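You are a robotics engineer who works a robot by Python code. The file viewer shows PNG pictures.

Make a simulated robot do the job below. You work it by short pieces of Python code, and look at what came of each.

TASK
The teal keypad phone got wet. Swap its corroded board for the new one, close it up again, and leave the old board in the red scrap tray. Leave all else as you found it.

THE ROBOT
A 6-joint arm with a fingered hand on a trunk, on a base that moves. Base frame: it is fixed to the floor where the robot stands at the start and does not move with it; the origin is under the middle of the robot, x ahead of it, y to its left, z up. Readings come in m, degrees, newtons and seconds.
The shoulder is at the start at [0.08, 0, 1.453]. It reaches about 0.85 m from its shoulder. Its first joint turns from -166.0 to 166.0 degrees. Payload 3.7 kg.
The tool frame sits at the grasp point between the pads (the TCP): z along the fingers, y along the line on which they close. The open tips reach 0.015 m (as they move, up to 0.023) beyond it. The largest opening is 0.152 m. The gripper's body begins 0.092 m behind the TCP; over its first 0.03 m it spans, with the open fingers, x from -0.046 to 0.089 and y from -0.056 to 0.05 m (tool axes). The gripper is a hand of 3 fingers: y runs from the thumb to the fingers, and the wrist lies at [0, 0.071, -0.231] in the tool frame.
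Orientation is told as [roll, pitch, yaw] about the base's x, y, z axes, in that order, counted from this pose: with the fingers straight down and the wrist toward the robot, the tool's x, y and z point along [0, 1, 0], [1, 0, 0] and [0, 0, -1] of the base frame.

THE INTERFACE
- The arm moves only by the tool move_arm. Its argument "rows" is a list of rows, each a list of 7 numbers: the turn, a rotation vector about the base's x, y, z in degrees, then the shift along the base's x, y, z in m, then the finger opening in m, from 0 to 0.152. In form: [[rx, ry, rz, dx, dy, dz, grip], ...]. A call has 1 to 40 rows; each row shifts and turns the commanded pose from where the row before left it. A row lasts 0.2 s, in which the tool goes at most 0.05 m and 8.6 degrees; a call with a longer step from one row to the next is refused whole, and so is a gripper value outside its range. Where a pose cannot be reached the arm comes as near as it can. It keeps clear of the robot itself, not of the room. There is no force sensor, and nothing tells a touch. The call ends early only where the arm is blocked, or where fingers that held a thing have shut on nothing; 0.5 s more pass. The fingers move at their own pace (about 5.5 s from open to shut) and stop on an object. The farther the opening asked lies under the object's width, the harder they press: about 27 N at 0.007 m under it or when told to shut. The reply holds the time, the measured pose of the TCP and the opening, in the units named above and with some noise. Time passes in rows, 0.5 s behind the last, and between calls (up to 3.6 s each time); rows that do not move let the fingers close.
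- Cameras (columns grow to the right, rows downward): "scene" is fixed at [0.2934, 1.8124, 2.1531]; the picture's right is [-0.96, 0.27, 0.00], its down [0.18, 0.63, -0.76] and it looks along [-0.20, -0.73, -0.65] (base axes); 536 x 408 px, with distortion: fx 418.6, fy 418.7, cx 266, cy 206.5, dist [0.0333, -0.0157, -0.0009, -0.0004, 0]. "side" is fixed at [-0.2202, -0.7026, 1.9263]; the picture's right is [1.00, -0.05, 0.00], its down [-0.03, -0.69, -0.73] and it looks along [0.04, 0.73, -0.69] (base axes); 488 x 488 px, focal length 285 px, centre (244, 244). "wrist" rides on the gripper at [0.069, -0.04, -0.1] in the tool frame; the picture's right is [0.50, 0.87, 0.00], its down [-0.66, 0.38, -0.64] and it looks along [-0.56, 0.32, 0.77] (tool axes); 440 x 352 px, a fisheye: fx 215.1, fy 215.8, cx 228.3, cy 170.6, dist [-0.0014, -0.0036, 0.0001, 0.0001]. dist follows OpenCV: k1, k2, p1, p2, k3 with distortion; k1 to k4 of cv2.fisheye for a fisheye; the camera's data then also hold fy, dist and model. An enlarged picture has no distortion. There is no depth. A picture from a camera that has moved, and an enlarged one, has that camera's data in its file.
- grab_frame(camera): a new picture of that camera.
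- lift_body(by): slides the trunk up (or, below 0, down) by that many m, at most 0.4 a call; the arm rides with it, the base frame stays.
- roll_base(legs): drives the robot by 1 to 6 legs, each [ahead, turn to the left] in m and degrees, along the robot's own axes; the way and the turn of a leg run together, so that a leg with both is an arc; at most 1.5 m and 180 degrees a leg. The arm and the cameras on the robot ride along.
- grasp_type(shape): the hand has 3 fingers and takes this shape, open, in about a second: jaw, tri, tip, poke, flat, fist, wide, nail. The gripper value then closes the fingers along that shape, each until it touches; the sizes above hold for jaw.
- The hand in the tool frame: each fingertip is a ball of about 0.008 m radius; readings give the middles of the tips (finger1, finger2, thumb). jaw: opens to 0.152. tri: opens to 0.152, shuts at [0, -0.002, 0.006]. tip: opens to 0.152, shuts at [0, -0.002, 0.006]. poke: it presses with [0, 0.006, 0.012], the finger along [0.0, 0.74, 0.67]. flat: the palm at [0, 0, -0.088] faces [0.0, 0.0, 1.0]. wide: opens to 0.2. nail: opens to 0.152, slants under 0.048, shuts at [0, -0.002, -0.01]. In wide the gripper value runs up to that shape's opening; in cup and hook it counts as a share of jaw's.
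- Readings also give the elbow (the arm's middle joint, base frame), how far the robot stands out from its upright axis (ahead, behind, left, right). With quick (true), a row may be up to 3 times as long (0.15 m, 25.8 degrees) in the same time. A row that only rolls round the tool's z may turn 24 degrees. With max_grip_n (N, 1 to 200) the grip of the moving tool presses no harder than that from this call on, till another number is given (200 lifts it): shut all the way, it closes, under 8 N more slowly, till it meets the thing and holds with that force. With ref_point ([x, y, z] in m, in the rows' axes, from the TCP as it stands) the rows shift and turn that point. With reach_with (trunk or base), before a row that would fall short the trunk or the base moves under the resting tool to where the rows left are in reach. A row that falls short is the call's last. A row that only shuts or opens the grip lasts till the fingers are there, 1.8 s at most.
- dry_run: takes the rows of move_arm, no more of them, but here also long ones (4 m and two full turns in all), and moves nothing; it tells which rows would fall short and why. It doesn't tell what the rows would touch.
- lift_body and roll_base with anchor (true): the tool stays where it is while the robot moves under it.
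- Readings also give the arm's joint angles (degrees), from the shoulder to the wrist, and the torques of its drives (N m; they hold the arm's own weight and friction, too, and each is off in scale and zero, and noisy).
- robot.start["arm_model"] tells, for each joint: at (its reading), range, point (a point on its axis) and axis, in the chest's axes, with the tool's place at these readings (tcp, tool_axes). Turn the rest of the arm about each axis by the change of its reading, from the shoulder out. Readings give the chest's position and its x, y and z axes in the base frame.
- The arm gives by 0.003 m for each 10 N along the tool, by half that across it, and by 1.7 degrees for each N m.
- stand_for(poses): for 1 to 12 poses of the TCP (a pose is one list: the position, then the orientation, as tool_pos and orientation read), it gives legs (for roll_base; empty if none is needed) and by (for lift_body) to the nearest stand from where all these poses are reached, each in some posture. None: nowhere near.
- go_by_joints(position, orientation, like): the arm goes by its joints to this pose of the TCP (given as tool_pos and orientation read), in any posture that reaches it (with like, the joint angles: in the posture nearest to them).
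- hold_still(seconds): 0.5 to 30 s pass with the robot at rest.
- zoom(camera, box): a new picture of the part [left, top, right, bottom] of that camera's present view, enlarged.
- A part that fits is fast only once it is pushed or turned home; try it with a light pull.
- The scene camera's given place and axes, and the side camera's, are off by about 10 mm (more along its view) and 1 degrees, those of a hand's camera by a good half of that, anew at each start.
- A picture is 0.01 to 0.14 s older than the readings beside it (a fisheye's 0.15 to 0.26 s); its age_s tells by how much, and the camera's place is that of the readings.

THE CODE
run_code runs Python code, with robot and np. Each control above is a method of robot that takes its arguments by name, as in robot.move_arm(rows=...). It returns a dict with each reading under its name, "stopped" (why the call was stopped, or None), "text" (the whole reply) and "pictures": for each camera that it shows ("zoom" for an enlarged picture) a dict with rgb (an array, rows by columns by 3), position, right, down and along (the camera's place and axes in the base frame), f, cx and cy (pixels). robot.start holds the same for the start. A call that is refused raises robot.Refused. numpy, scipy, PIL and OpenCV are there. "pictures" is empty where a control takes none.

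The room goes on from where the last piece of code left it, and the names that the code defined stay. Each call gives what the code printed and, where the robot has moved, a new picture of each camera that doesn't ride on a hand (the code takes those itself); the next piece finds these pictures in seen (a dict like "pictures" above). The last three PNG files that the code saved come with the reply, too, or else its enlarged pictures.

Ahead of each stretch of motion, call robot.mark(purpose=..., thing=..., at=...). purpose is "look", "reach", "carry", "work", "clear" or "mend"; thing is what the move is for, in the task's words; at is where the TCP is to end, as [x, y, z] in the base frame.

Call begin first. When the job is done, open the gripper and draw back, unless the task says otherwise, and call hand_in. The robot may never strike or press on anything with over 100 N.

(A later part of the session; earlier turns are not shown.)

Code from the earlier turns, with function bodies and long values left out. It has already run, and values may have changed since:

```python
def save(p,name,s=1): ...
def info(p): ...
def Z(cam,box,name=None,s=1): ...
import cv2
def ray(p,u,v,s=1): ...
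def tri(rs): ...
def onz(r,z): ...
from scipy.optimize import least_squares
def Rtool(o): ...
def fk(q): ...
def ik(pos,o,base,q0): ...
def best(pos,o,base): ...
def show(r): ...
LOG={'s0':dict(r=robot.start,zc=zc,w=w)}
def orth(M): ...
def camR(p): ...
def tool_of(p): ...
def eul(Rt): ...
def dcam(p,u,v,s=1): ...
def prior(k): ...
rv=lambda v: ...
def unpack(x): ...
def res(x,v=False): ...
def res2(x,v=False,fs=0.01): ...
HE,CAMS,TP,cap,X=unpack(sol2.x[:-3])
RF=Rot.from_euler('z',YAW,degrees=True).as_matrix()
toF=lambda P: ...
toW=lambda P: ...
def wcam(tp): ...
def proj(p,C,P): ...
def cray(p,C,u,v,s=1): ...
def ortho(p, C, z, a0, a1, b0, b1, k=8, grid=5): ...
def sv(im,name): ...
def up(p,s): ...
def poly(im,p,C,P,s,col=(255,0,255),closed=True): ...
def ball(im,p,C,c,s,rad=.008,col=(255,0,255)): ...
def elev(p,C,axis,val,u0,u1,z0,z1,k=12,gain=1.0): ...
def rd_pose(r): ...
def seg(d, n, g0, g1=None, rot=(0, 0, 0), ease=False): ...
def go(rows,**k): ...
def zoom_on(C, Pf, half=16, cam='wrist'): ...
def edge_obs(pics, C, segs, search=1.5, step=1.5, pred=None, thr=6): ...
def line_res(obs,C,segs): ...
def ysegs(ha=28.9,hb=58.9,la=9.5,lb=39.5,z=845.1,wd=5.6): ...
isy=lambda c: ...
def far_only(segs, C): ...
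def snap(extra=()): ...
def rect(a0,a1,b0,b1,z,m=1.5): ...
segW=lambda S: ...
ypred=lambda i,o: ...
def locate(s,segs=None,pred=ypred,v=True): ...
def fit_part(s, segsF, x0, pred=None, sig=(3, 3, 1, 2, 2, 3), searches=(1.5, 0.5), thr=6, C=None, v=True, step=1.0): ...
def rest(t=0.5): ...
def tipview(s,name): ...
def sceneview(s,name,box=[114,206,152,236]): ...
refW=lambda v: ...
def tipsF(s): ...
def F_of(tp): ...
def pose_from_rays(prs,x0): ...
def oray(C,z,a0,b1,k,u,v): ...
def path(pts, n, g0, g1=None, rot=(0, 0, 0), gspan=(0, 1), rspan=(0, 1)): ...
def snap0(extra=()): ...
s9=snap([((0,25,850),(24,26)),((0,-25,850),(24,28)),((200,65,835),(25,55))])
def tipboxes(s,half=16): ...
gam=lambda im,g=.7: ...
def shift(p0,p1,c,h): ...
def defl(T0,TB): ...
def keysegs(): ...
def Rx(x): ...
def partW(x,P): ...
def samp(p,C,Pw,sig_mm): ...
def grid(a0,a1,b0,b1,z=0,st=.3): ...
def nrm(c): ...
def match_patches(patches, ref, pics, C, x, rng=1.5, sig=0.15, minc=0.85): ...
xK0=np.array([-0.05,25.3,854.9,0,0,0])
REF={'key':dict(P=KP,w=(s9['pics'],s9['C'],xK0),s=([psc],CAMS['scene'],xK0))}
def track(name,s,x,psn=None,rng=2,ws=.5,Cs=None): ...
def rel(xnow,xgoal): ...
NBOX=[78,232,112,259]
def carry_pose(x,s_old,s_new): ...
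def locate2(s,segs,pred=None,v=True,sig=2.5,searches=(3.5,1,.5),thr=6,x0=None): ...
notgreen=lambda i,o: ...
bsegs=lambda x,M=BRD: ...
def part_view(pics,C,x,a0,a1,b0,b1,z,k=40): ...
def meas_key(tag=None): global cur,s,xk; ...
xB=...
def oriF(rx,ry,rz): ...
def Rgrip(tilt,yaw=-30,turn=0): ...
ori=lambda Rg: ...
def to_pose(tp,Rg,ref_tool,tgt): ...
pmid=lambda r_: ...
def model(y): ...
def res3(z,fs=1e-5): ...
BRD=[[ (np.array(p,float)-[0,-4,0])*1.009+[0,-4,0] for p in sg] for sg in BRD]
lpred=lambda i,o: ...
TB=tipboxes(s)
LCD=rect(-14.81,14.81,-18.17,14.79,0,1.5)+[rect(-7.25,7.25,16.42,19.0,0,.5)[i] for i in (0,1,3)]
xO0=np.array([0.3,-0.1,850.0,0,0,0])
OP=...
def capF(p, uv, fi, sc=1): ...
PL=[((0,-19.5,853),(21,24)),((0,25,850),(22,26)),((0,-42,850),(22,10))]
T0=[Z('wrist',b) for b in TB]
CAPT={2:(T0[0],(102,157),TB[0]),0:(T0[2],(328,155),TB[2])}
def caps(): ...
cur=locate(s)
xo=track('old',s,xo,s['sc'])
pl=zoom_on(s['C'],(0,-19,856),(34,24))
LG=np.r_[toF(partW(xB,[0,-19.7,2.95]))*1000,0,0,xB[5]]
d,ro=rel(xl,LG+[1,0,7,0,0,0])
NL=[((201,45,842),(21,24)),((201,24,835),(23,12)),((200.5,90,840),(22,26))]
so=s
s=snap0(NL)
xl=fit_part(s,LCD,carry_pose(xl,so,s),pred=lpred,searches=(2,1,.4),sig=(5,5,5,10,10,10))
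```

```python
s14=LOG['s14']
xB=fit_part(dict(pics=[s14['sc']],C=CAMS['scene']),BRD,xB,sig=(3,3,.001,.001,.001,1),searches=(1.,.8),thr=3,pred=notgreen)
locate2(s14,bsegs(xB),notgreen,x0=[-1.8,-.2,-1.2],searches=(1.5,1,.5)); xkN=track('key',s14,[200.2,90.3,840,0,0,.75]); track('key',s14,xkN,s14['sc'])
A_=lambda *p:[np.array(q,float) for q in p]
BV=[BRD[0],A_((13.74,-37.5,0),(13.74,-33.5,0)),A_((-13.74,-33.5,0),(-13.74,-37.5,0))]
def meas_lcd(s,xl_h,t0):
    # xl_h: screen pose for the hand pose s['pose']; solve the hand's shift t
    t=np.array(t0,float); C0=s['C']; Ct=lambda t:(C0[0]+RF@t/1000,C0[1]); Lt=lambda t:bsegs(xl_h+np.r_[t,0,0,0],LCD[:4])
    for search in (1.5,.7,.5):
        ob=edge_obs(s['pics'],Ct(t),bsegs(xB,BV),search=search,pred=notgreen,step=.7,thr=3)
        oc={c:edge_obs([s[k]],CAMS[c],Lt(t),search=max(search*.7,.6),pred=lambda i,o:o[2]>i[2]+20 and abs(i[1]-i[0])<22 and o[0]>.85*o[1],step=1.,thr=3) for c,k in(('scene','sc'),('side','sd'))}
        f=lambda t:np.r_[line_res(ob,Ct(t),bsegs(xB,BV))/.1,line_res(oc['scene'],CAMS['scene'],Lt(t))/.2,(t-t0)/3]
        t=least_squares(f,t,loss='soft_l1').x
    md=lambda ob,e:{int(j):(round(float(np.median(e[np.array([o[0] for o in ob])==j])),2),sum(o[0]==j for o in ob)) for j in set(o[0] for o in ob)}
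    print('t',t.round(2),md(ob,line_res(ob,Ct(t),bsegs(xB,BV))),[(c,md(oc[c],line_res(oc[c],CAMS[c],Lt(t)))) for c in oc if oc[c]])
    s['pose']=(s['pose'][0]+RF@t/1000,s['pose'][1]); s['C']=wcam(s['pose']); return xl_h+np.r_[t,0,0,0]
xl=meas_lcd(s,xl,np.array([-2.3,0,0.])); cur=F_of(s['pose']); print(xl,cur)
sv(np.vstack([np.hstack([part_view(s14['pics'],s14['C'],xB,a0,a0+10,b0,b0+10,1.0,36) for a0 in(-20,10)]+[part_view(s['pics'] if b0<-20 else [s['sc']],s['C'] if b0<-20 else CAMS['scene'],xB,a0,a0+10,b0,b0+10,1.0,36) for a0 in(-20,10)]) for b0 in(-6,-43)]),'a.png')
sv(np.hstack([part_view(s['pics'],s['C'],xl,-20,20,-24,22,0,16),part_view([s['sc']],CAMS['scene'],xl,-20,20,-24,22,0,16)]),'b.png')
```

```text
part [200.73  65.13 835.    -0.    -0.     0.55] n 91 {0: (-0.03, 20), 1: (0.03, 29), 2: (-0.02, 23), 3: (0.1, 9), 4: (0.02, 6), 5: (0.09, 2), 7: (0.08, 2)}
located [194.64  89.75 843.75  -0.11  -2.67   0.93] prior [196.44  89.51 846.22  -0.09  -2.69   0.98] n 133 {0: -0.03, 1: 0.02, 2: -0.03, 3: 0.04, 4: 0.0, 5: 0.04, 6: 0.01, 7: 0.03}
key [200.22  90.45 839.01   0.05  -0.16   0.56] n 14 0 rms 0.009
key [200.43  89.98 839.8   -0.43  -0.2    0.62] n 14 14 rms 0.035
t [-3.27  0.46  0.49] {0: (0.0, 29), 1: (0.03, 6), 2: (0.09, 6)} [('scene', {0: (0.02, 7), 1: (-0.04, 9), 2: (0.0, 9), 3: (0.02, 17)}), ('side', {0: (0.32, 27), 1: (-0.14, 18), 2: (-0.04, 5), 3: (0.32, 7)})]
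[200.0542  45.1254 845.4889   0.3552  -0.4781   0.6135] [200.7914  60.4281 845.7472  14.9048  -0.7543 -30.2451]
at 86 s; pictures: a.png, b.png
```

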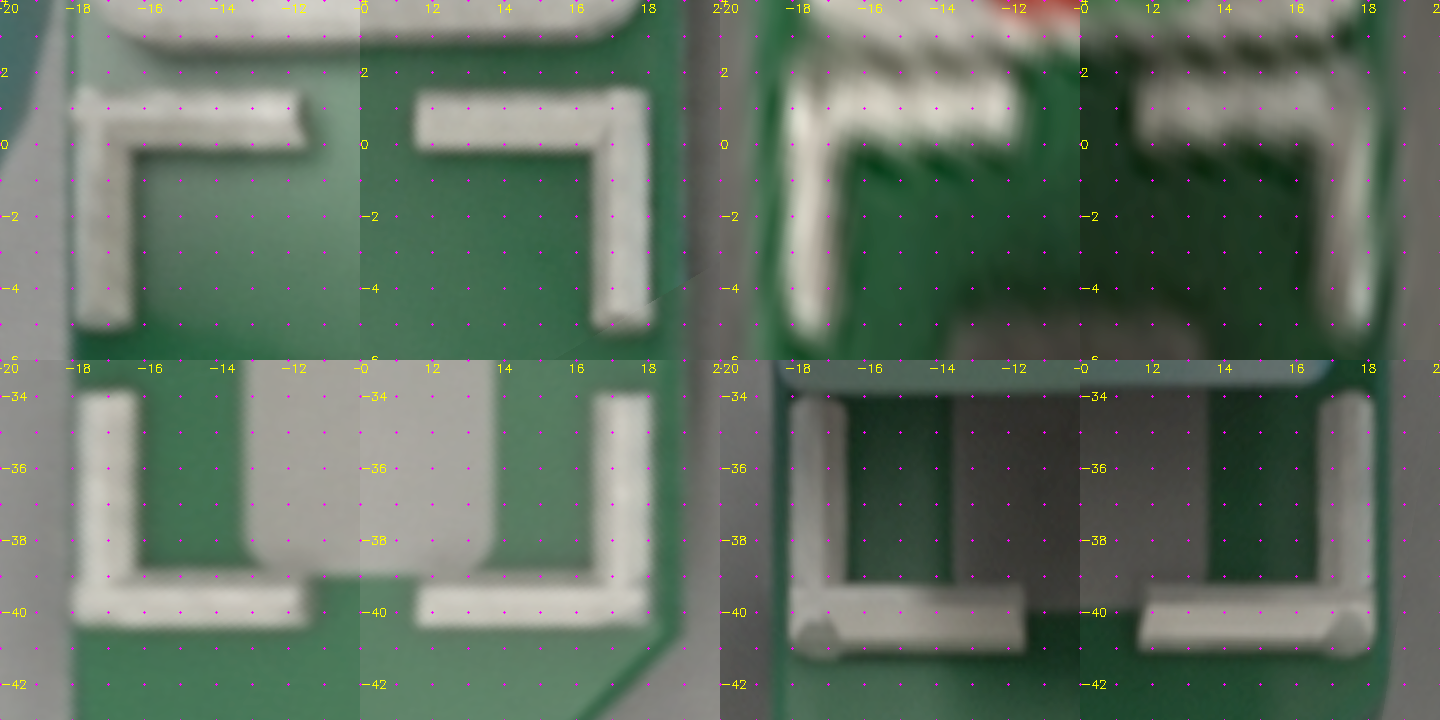

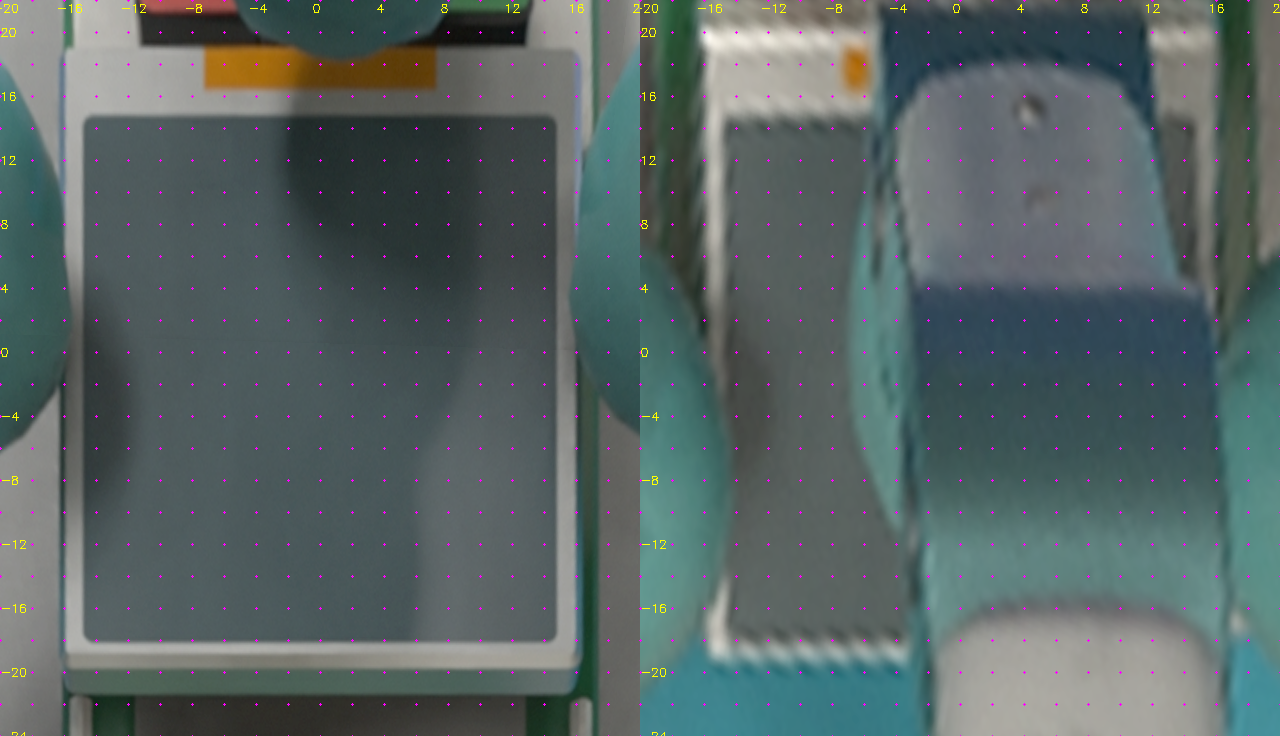

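```python
LG=np.r_[toF(partW(xB,[0,-19.55,2.95]))*1000,0,0,0.6]; print(LG)
def meas_l():
    global s,cur,xl
    so=s; off=F_of(so['pose'])[:3]-F_of(so['prior'])[:3]
    s=snap0(NL); s['sc']=Z('scene',NBOX); s['sd']=Z('side',[388,241,414,267])
    xh=fit_part(s,LCD,carry_pose(xl,so,s),pred=lpred,searches=(1.5,.8,.4),sig=(5,5,5,10,10,10),v=False)
    xl=meas_lcd(s,xh,np.array([-2.8,.3,.2])); cur=F_of(s['pose']); print('screen',xl.round(2),'to goal',(LG-xl).round(2),'hand',cur.round(2))
    save(zoom_on(s['C'],(201,42,838),(26,28)),'a.png',2); save(s['sc'],'b.png',2)
d,ro=rel(xl,LG+[0,0,2.2,0,0,0])
r=go(path([[d[0]*.9,d[1]*.9,d[2]*.4],d],4,0.0,rot=ro,rspan=(0,.6))+seg([0,0,0],1,0.0),ref_point=refW(xl[:3]-cur[:3]))
meas_l()
```

```text
[200.9168  45.5839 837.95     0.       0.       0.6   ]
stopped: None | t 87.2 | F pose [204.01  60.39 838.9   14.29  -0.38 -30.15] | grip 0.0224 chest z 1.3547
  tips [[24.2, 13.3, -8.9], [-3.0, 2.0, -12.9], [0.3, -26.4, -9.0]] r [27.6  3.6 26.4]
  q [-34.1, 32.9, 0.0, 61.4, -25.0, -69.2, -110.5] tau [0.1, 12.8, 1.26, 5.02, -0.47, 0.45, 0.04]
t [-2.51  0.    0.95] {0: (-0.0, 29), 1: (0.12, 1), 2: (0.04, 1)} [('scene', {0: (-0.01, 10), 1: (-0.01, 8), 2: (-0.01, 10), 3: (-0.02, 16)}), ('side', {0: (0.28, 26), 1: (-0.09, 24), 2: (0.41, 1), 3: (0.27, 7)})]
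screen [200.91  45.73 839.74  -0.1   -0.09   0.78] to goal [ 0.   -0.15 -1.79  0.1   0.09 -0.18] hand [201.61  60.95 839.97  14.37  -0.41 -30.24]
at 87 s; pictures: scene, side, a.png, b.png
```

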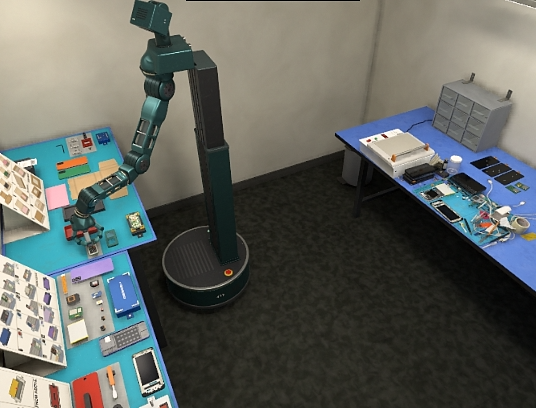

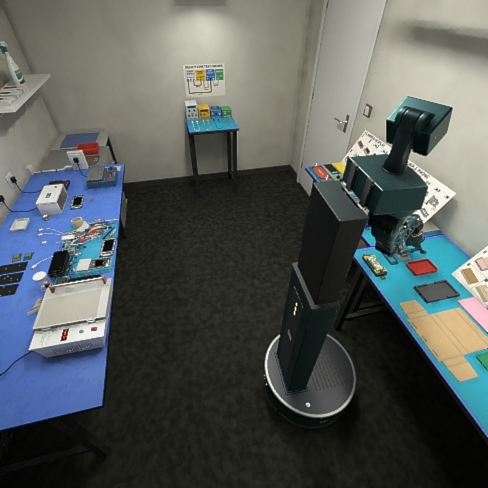

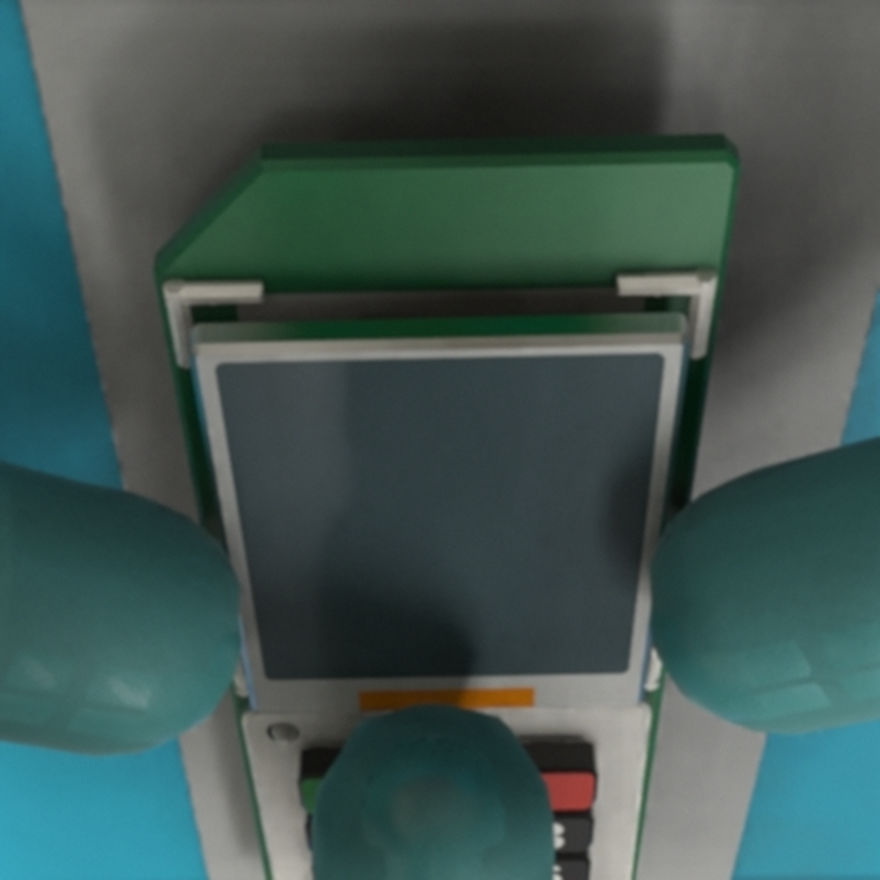

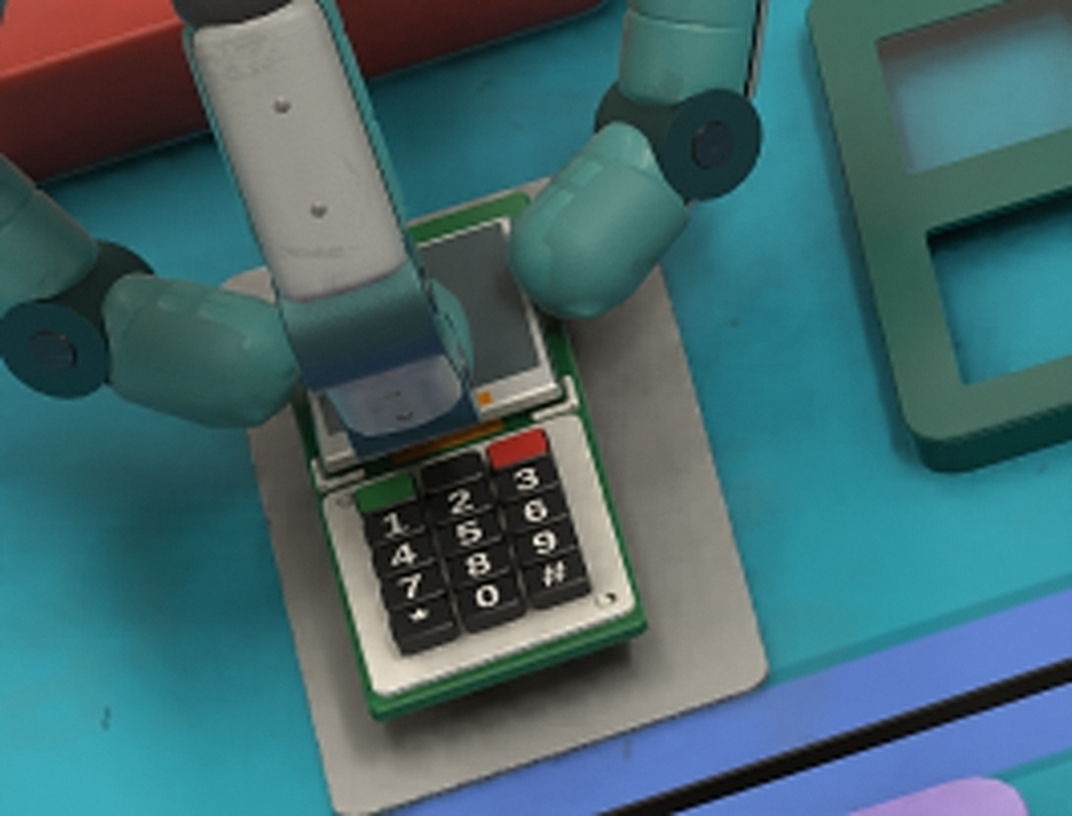

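```python
robot.mark(purpose='work',thing='screen of the teal phone',at=toW([.2016,.0608,.838]).tolist())
r=go(seg([0,-.1,-2.3],3,0.0)+seg([0,0,0],1,0.0))
meas_l()
```

```text
stopped: None | t 88.5 | F pose [204.75  60.05 837.    14.29  -0.38 -30.15] | grip 0.0224 chest z 1.3547
  tips [[24.2, 13.3, -8.9], [-3.0, 2.0, -12.9], [0.3, -26.4, -9.0]] r [27.6  3.6 26.4]
  q [-34.1, 33.0, 0.0, 60.8, -25.1, -68.8, -110.3] tau [0.22, 12.9, 1.14, 4.66, -0.43, 0.45, 0.01]
t [-2.65 -0.65 -0.36] {0: (-0.0, 29)} [('scene', {0: (-0.03, 10), 1: (-0.03, 8), 2: (-0.02, 10), 3: (-0.03, 17)}), ('side', {0: (-0.4, 2)})]
screen [201.    44.44 836.68   0.3    0.02   0.79] to goal [-0.08  1.14  1.27 -0.3  -0.02 -0.19] hand [201.67  59.7  836.81  14.4   -0.5  -30.22]
at 88 s; pictures: scene, side, a.png, b.png
```

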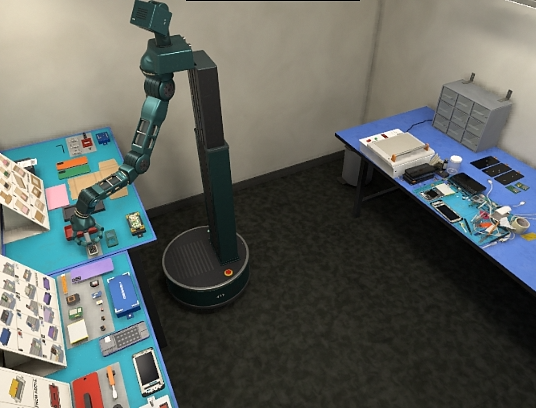

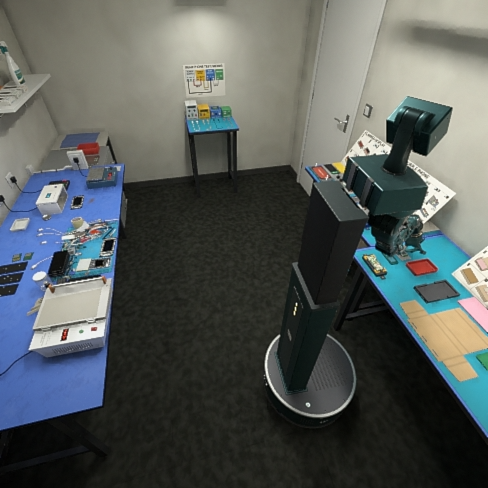

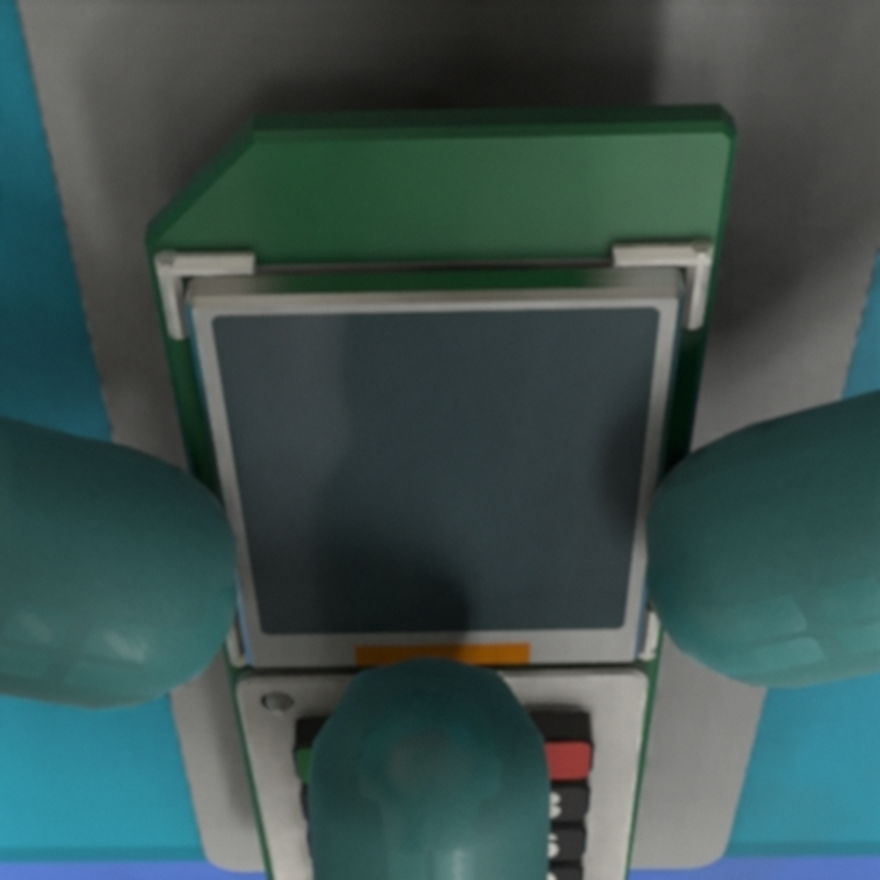

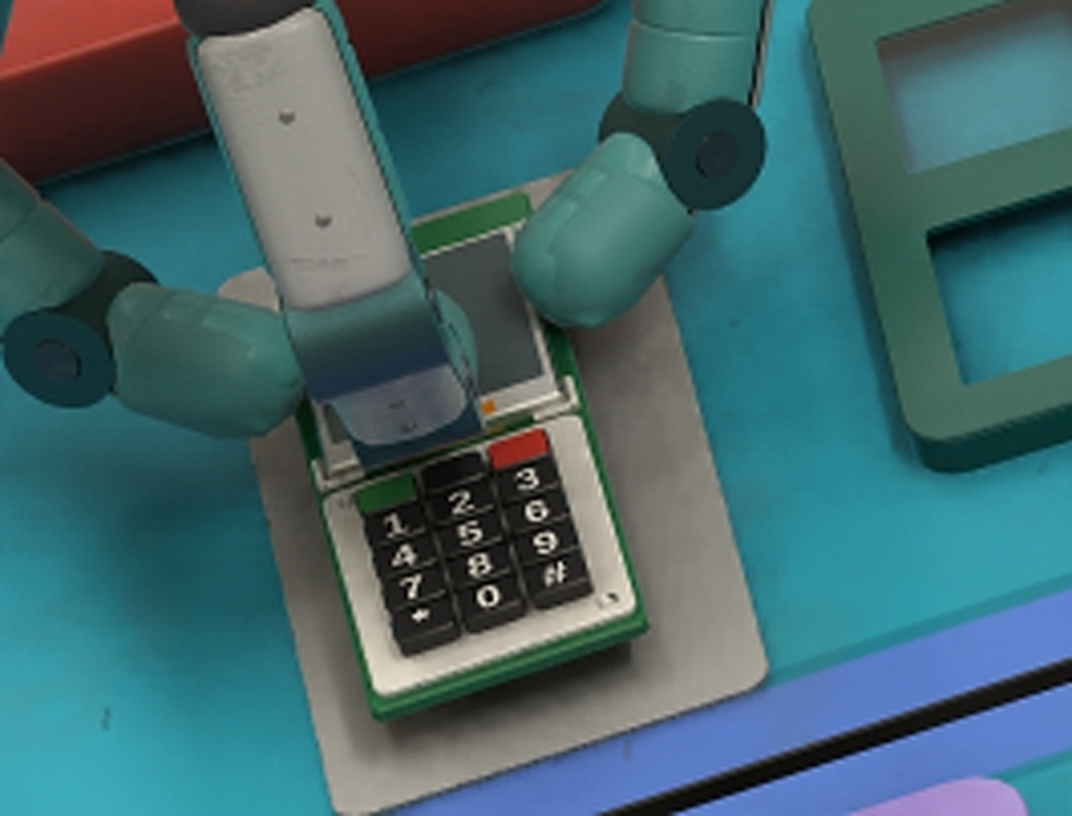

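```python
robot.mark(purpose='clear',thing='screen of the teal phone',at=toW([.2016,.0608,.853]).tolist())
r=go(seg([0,0,0],1,0.048)+seg([0,0,16],4,0.048,ease=True))
s=snap0(NL); s['sc']=Z('scene',NBOX); s['sd']=Z('side',[388,241,414,267]); LOG['s20']=s
# hand position from the keypad, which the scene camera sees too
xk_s=track('key',dict(pics=s14['pics'],C=s14['C']),xkN,s['sc'])
xk_h=track('key',s,xk_s+[2.6,0,-.5,0,0,0],rng=3)
xl_h=fit_part(s,LCD,LG+np.r_[(xk_h-xk_s)[:3],0,0,0],pred=lpred,searches=(1.5,.8,.4),sig=(5,5,5,10,10,10))
print('screen - keypad',(xl_h-xk_h).round(2))
a=track('key',s9,xK0); b=fit_part(s9,LCD,[0,-19.5,852.8,0,0,.7],pred=lpred,searches=(.8,.4),sig=(5,5,5,10,10,10)); print('as found',(b-a).round(2))
save(zoom_on(s['C'],(201,48,838),(26,32)),'a.png',2); save(s['sc'],'b.png',2); save(s['sd'],'c.png',1.6)
```

```text
stopped: None | t 90.7 | F pose [205.24  60.46 853.4   14.75  -0.03 -30.48] | grip 0.0497 chest z 1.3547
  tips [[27.8, 16.5, -8.7], [-27.3, 15.4, -10.0], [0.1, -32.7, -9.4]] r [32.3 31.3 32.7]
  q [-33.9, 33.1, 0.0, 64.2, -24.1, -72.0, -111.9] tau [0.16, 13.58, 1.18, 4.75, -0.44, 0.45, -0.01]
key [200.39  90.02 839.72  -0.37  -0.19   0.61] n 14 14 rms 0.035
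key [203.34  90.26 840.95   0.23  -0.17   0.51] n 13 0 rms 0.018
part [203.71  45.73 838.57   0.41   0.03   0.59] n 132 {0: (0.0, 27), 1: (-0.0, 30), 2: (0.0, 27), 3: (0.0, 30), 4: (0.0, 14), 5: (-0.0, 2), 6: (0.02, 2)}
screen - keypad [  0.36 -44.53  -2.38   0.18   0.2    0.07]
key [ -0.05  25.3  854.9    0.     0.     0.  ] n 14 0 rms 0.0
part [ -0.03 -19.51 852.68  -0.02   0.1    0.58] n 122 {0: (0.0, 27), 1: (0.01, 30), 2: (-0.01, 23), 3: (-0.0, 25), 4: (-0.02, 14), 5: (-0.02, 2), 6: (0.03, 1)}
as found [  0.02 -44.81  -2.22  -0.02   0.1    0.58]
at 91 s; pictures: scene, side, a.png, b.png, c.png
```

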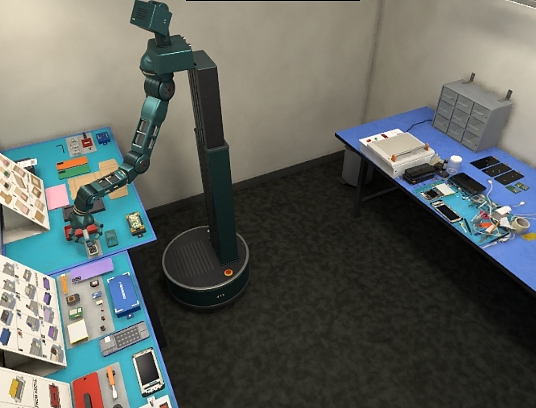

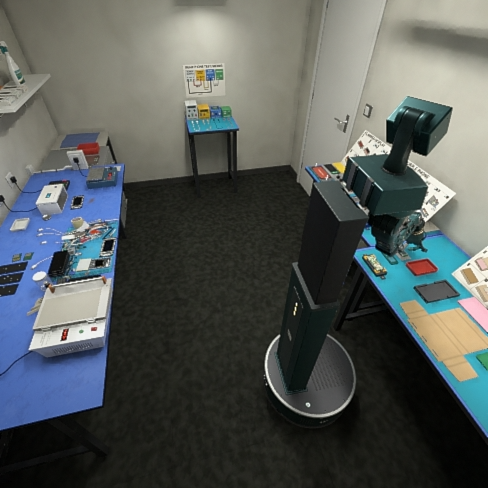

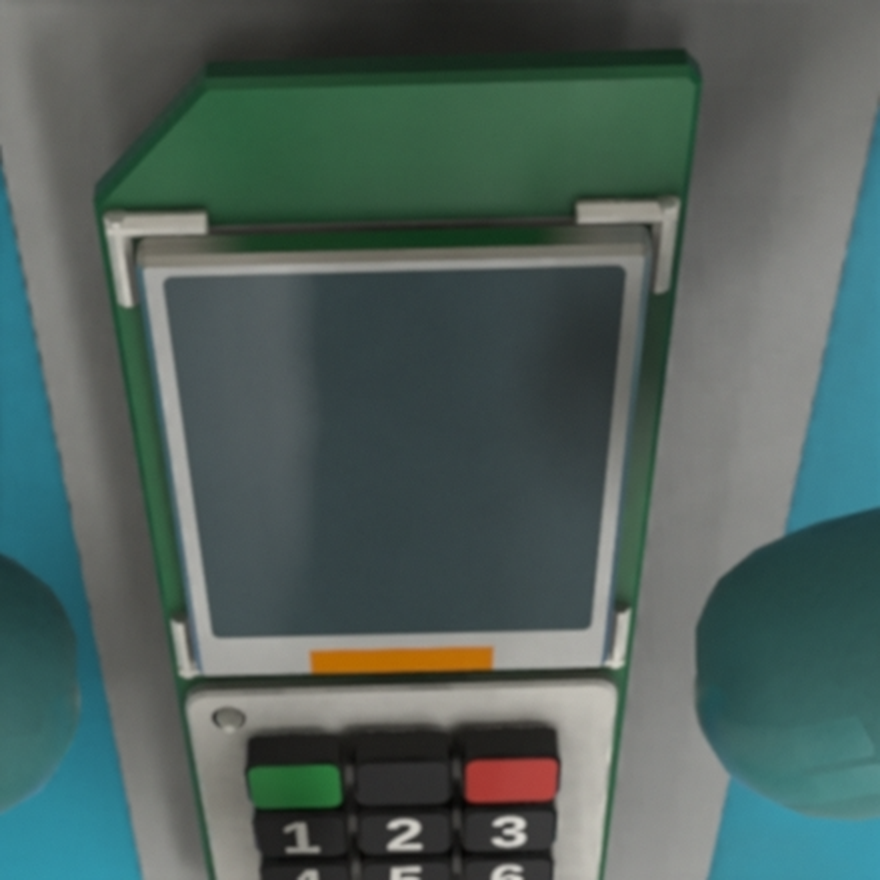

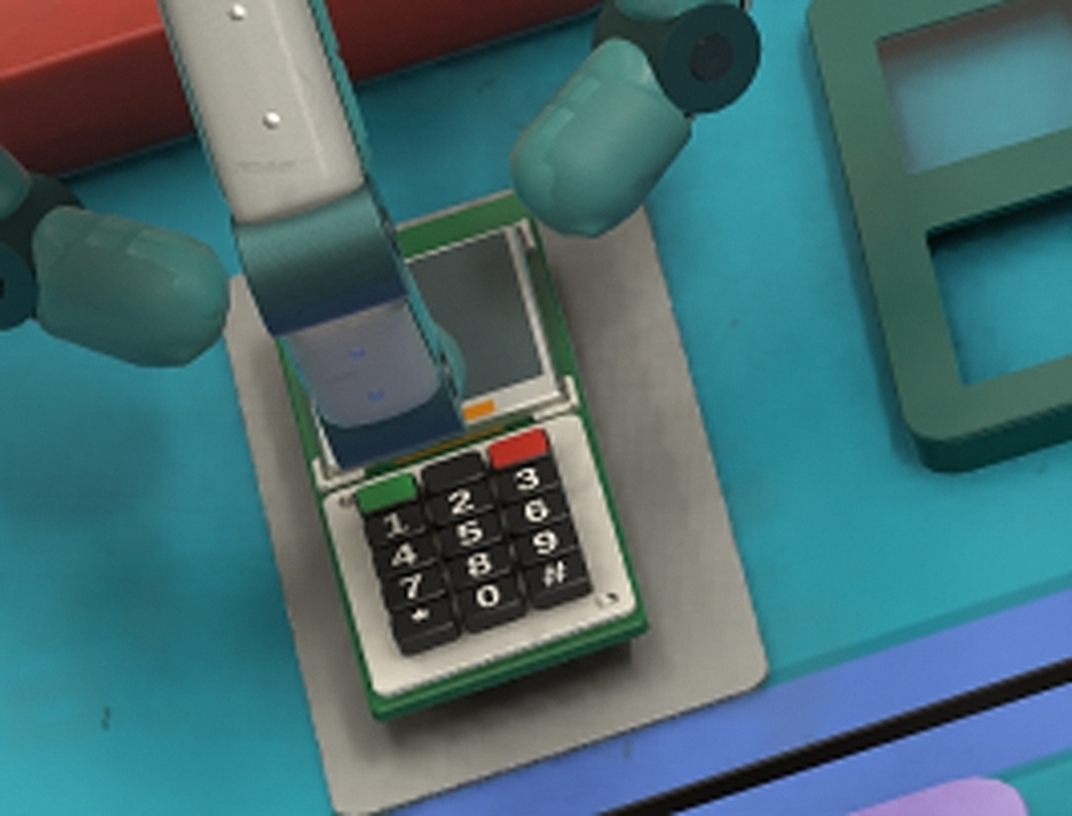

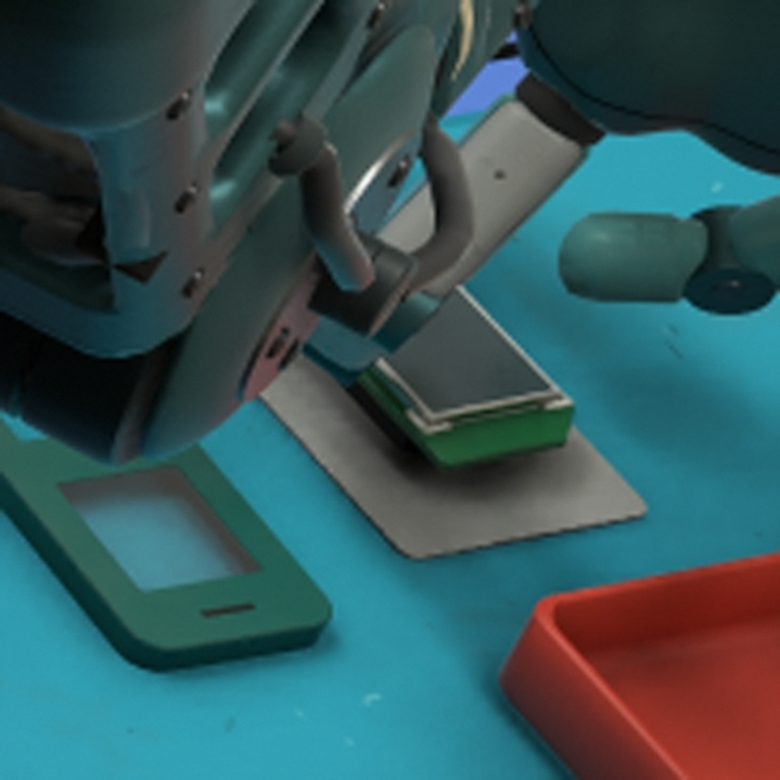

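```python
robot.mark(purpose='reach',thing='corroded old board',at=toW([0,.017,.8496]).tolist())
d,ro,rp=to_pose(s['prior'],Rgrip(14.2),[0,0,0],[0.6,16.7,856])
r=go(path([[-25,-6,12],[d[0]/2,d[1]/2,19],[d[0]+10,d[1]+2,d[2]+9],d],17,0.048,0.049,rot=ro,rspan=(.1,.9))+seg([0,0,0],1,0.049))
PO=[((0,-19.5,850),(21,24)),((0,25,850),(22,26)),((0,-42,850),(22,10))]
s=snap(PO); s['sc']=Z('scene',[118,206,152,236]); cur=locate(s); LOG['s21']=s; print(tipsF(s)); caps()
xo=track('old',s,xo,s['sc'])
save(zoom_on(s['C'],(0,0,853),(36,50)),'a.png',2); save(s['sc'],'b.png',2)
```

```text
stopped: None | t 94.6 | F pose [  0.97  14.69 856.3   14.29  -0.36 -30.06] | grip 0.049 chest z 1.3547
  tips [[27.8, 16.5, -8.7], [-28.8, 15.9, -9.2], [0.1, -32.7, -9.4]] r [32.3 32.9 32.7]
  q [-47.1, 0.2, 0.0, 114.1, -28.5, -92.8, -108.6] tau [0.14, 5.65, 1.17, 4.63, -0.47, 0.41, 0.06]
located [  0.09  15.29 856.91  13.98  -0.14 -29.9 ] prior [  0.14  15.05 856.26  14.31  -0.24 -30.02] n 120 {0: 0.26, 1: 0.04, 2: 0.02, 3: 0.05, 4: -0.06, 5: 0.07, 6: -0.11, 7: -0.01, 8: 0.19, 9: 0.09, 10: 0.03, 11: 0.06, 12: -0.01, 13: 0.05, 14: -0.11, 15: 0.06}
[[-28.1  -2.2 861.5]
 [  0.6  45.  873.8]
 [ 28.4  -2.9 862.1]]
  cap 2 [ 53.76 -19.26] 0.98  cap 0 [ 53.02 -19.1 ] 0.98
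old [ -0.32   0.01 849.99  -0.01  -0.    -0.  ] n 28 13 rms 0.046
at 95 s; pictures: scene, side, a.png, b.png
```

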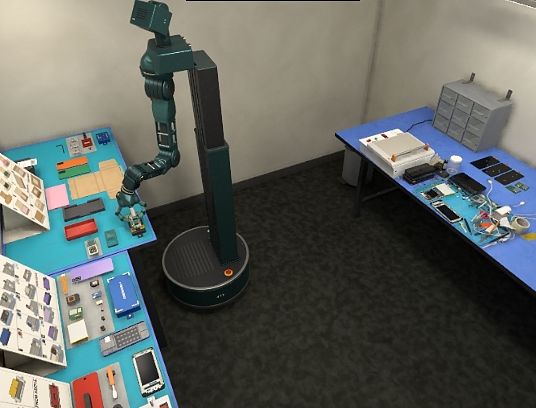

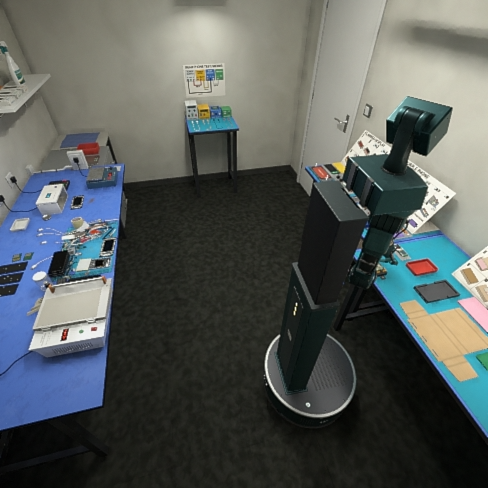

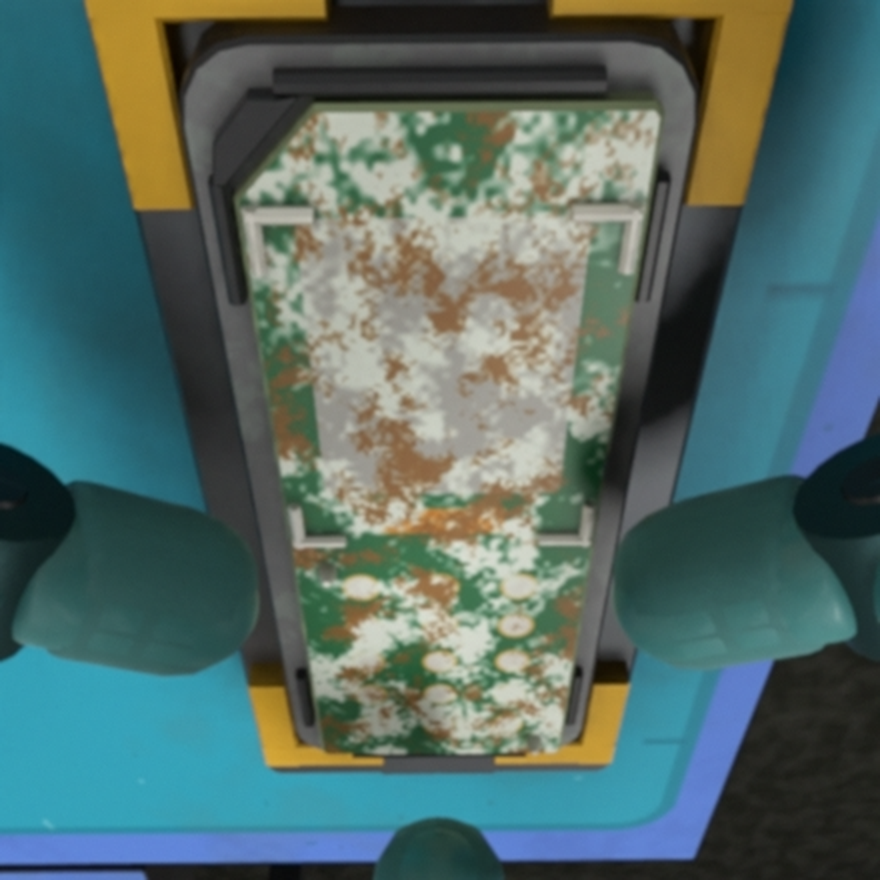

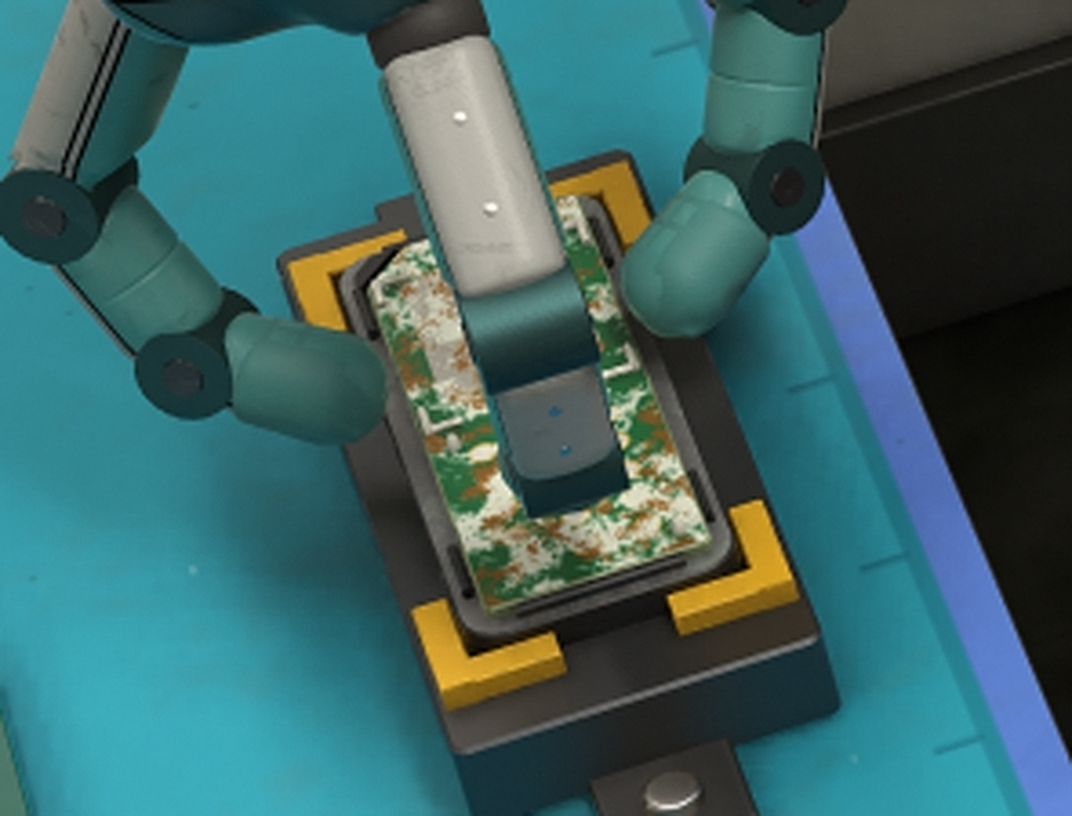

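```python
OP2=[grid(a-3,a+3,b-3,b+3) for a in(-12,-4,4,12) for b in(-34,-26,-18,-10)]+[grid(a-3,a+3,-47,-42) for a in(-14,-7,0,7)]+[grid(a-3,a+3,b-3,b+3) for a in(-14,0,14) for b in(14,24,35)]
REF['old']=dict(P=OP2,Ps=OP,w=(s['pics'],s['C'],xo.copy()),s=([LOG['s14']['ph']],CAMS['scene'],xO0))
d=np.array([-.3,17.0,850.2])-cur[:3]
r=go(path([[d[0]*.9,d[1]*.9,d[2]*.4],d],4,0.049)+seg([0,0,0],1,0.049))
s=snap(PO); cur=locate(s,v=False); print(cur.round(2)); caps()
if abs(cur[2]-849.9)<0.8 and abs(cur[0]+.3)<1.2:
    r=go(seg([0,0,0],1,0.0)+seg([0,0,0],1,0.0),max_grip_n=5)
    s=snap(PO); cur=locate(s,v=False); print(cur.round(2)); caps()
s['sc']=Z('scene',[118,206,152,236]); xo=track('old',s,xo,s['sc']); print(tipsF(s))
save(zoom_on(s['C'],(0,0,853),(36,50)),'a.png',2); save(s['sc'],'b.png',2)
```

```text
stopped: None | t 95.7 | F pose [ -0.4   17.61 850.6   14.29  -0.36 -30.06] | grip 0.049 chest z 1.3547
  tips [[27.8, 16.5, -8.7], [-28.8, 15.9, -9.2], [0.1, -32.7, -9.4]] r [32.3 32.9 32.7]
  q [-47.5, 0.2, 0.0, 112.7, -28.6, -91.7, -107.6] tau [0.15, 5.53, 1.21, 4.51, -0.52, 0.52, 0.06]
[ -0.38  17.67 851.32  14.01  -0.18 -29.95]
  cap 2 [ 53.76 -19.26] 0.97  cap 0 [ 53.02 -19.1 ] 0.98
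old [ -0.31   0.02 849.97  -0.02  -0.08  -0.02] n 29 5 rms 0.038
[[-28.6   0.2 855.8]
 [  0.2  47.4 868.2]
 [ 27.9  -0.5 856.5]]
at 96 s; pictures: scene, side, a.png, b.png
```

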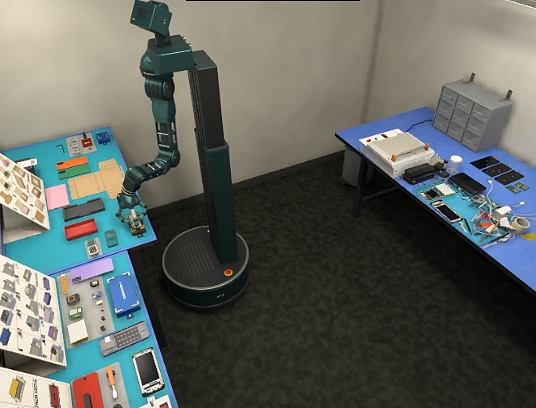

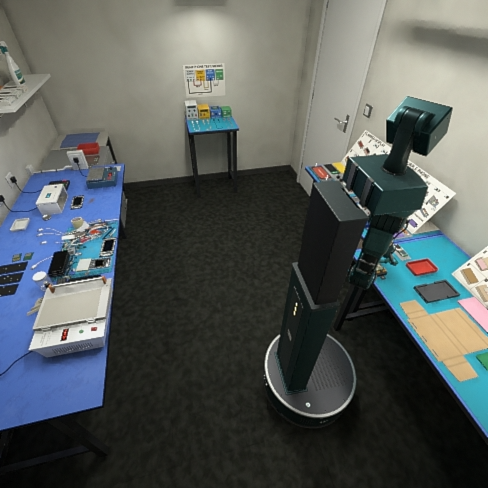

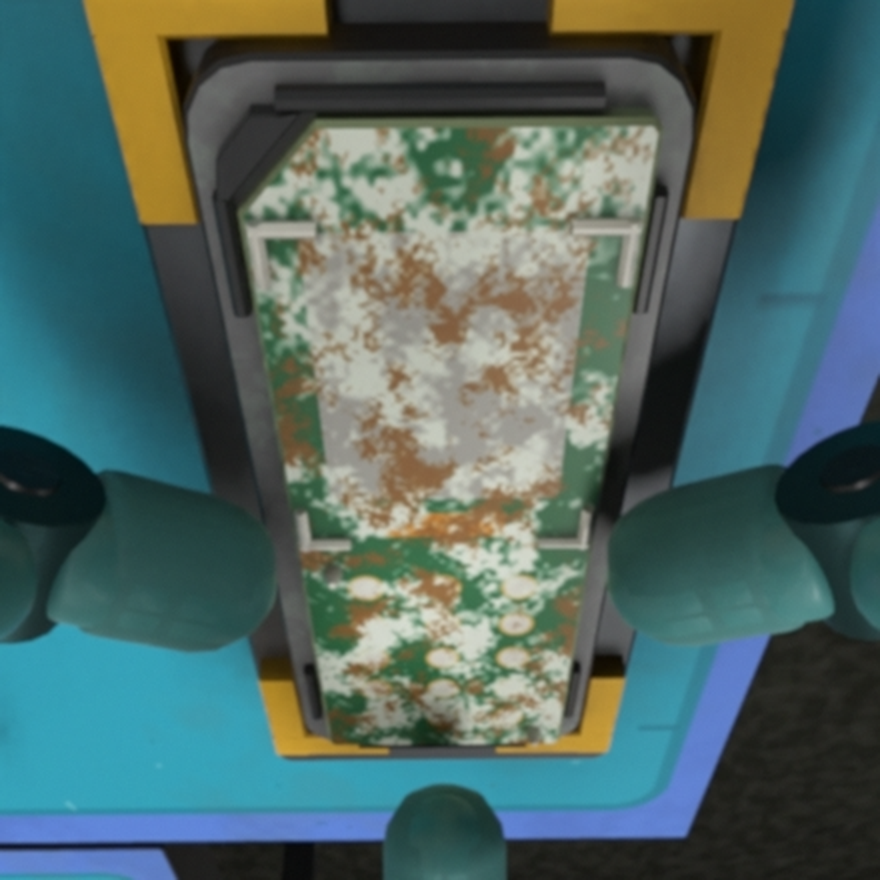

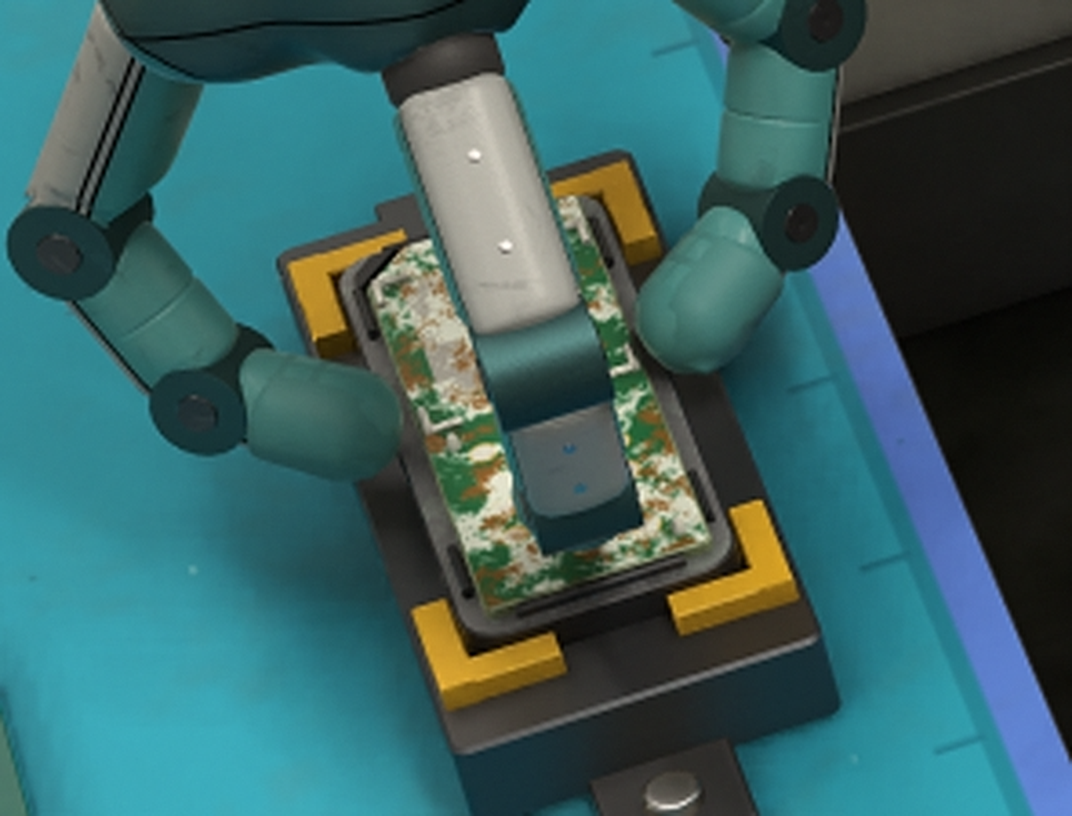

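```python
r=go(seg([0,-.3,-1.7],2,0.049)+seg([0,0,0],1,0.049)+seg([0,0,0],1,0.0)+seg([0,0,0],1,0.0),max_grip_n=5)
s=snap(PO); cur=locate(s,v=False); print(cur.round(2)); cp=caps()
s['sc']=Z('scene',[118,206,152,236]); xo=track('old',s,xo,s['sc']); print(tipsF(s)); LOG['s22']=s
if cp[2][0]+cp[0][0]>94:
    robot.mark(purpose='carry',thing='corroded old board',at=toW([.245,-.07,.828]).tolist())
    r=go(seg([0,0,6],4,0.0)+seg([0,0,0],1,0.0))
    so=s; s=snap(PO); cur=locate(s,v=False); print(cur.round(2)); cp=caps()
    s['sc']=Z('scene',[118,206,152,236]); xo=track('old',s,carry_pose(xo,so,s),s['sc'],rng=3); LOG['s23']=s
save(zoom_on(s['C'],(0,0,856),(36,50)),'a.png',2); save(s['sc'],'b.png',2)
```

```text
stopped: None | t 99.1 | F pose [  0.94  16.13 847.6   14.29  -0.36 -30.06] | grip 0.0254 chest z 1.3547
  tips [[26.2, 16.3, -9.6], [-3.0, 2.0, -12.6], [0.3, -27.1, -8.9]] r [30.9  3.6 27.1]
  q [-47.4, 0.0, 0.0, 112.4, -28.7, -91.3, -107.4] tau [-0.4, 5.44, 1.05, 4.24, 0.02, 0.19, -0.03]
[  0.31  16.75 848.32  13.99  -0.22 -29.95]
  cap 2 [ 48.69 -19.19] 0.99  cap 0 [ 50.44 -18.72] 0.99
old [ -0.19   0.11 850.61   0.28   0.21   0.25] n 27 14 rms 0.043
[[-26.9   0.3 854. ]
 [  0.   17.2 861.4]
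 [ 23.6   1.2 853.7]]
stopped: None | t 100.1 | F pose [  0.09  17.   855.4   14.29  -0.36 -30.06] | grip 0.0245 chest z 1.3547
  tips [[26.1, 15.3, -8.9], [-3.0, 2.0, -12.6], [0.3, -27.1, -8.9]] r [30.3  3.6 27.1]
  q [-47.5, 0.2, 0.0, 113.7, -28.6, -92.6, -108.1] tau [0.04, 6.09, 1.11, 4.77, -0.6, 0.4, -0.01]
[ -0.24  16.68 853.16  14.25  -0.22 -29.92]
  cap 2 [ 48.08 -19.03] 0.98  cap 0 [ 50.34 -18.43] 0.99
old [ -1.2   -0.4  855.4    1.73   0.4    1.19] n 25 13 rms 0.193
at 100 s; pictures: scene, side, a.png, b.png
```

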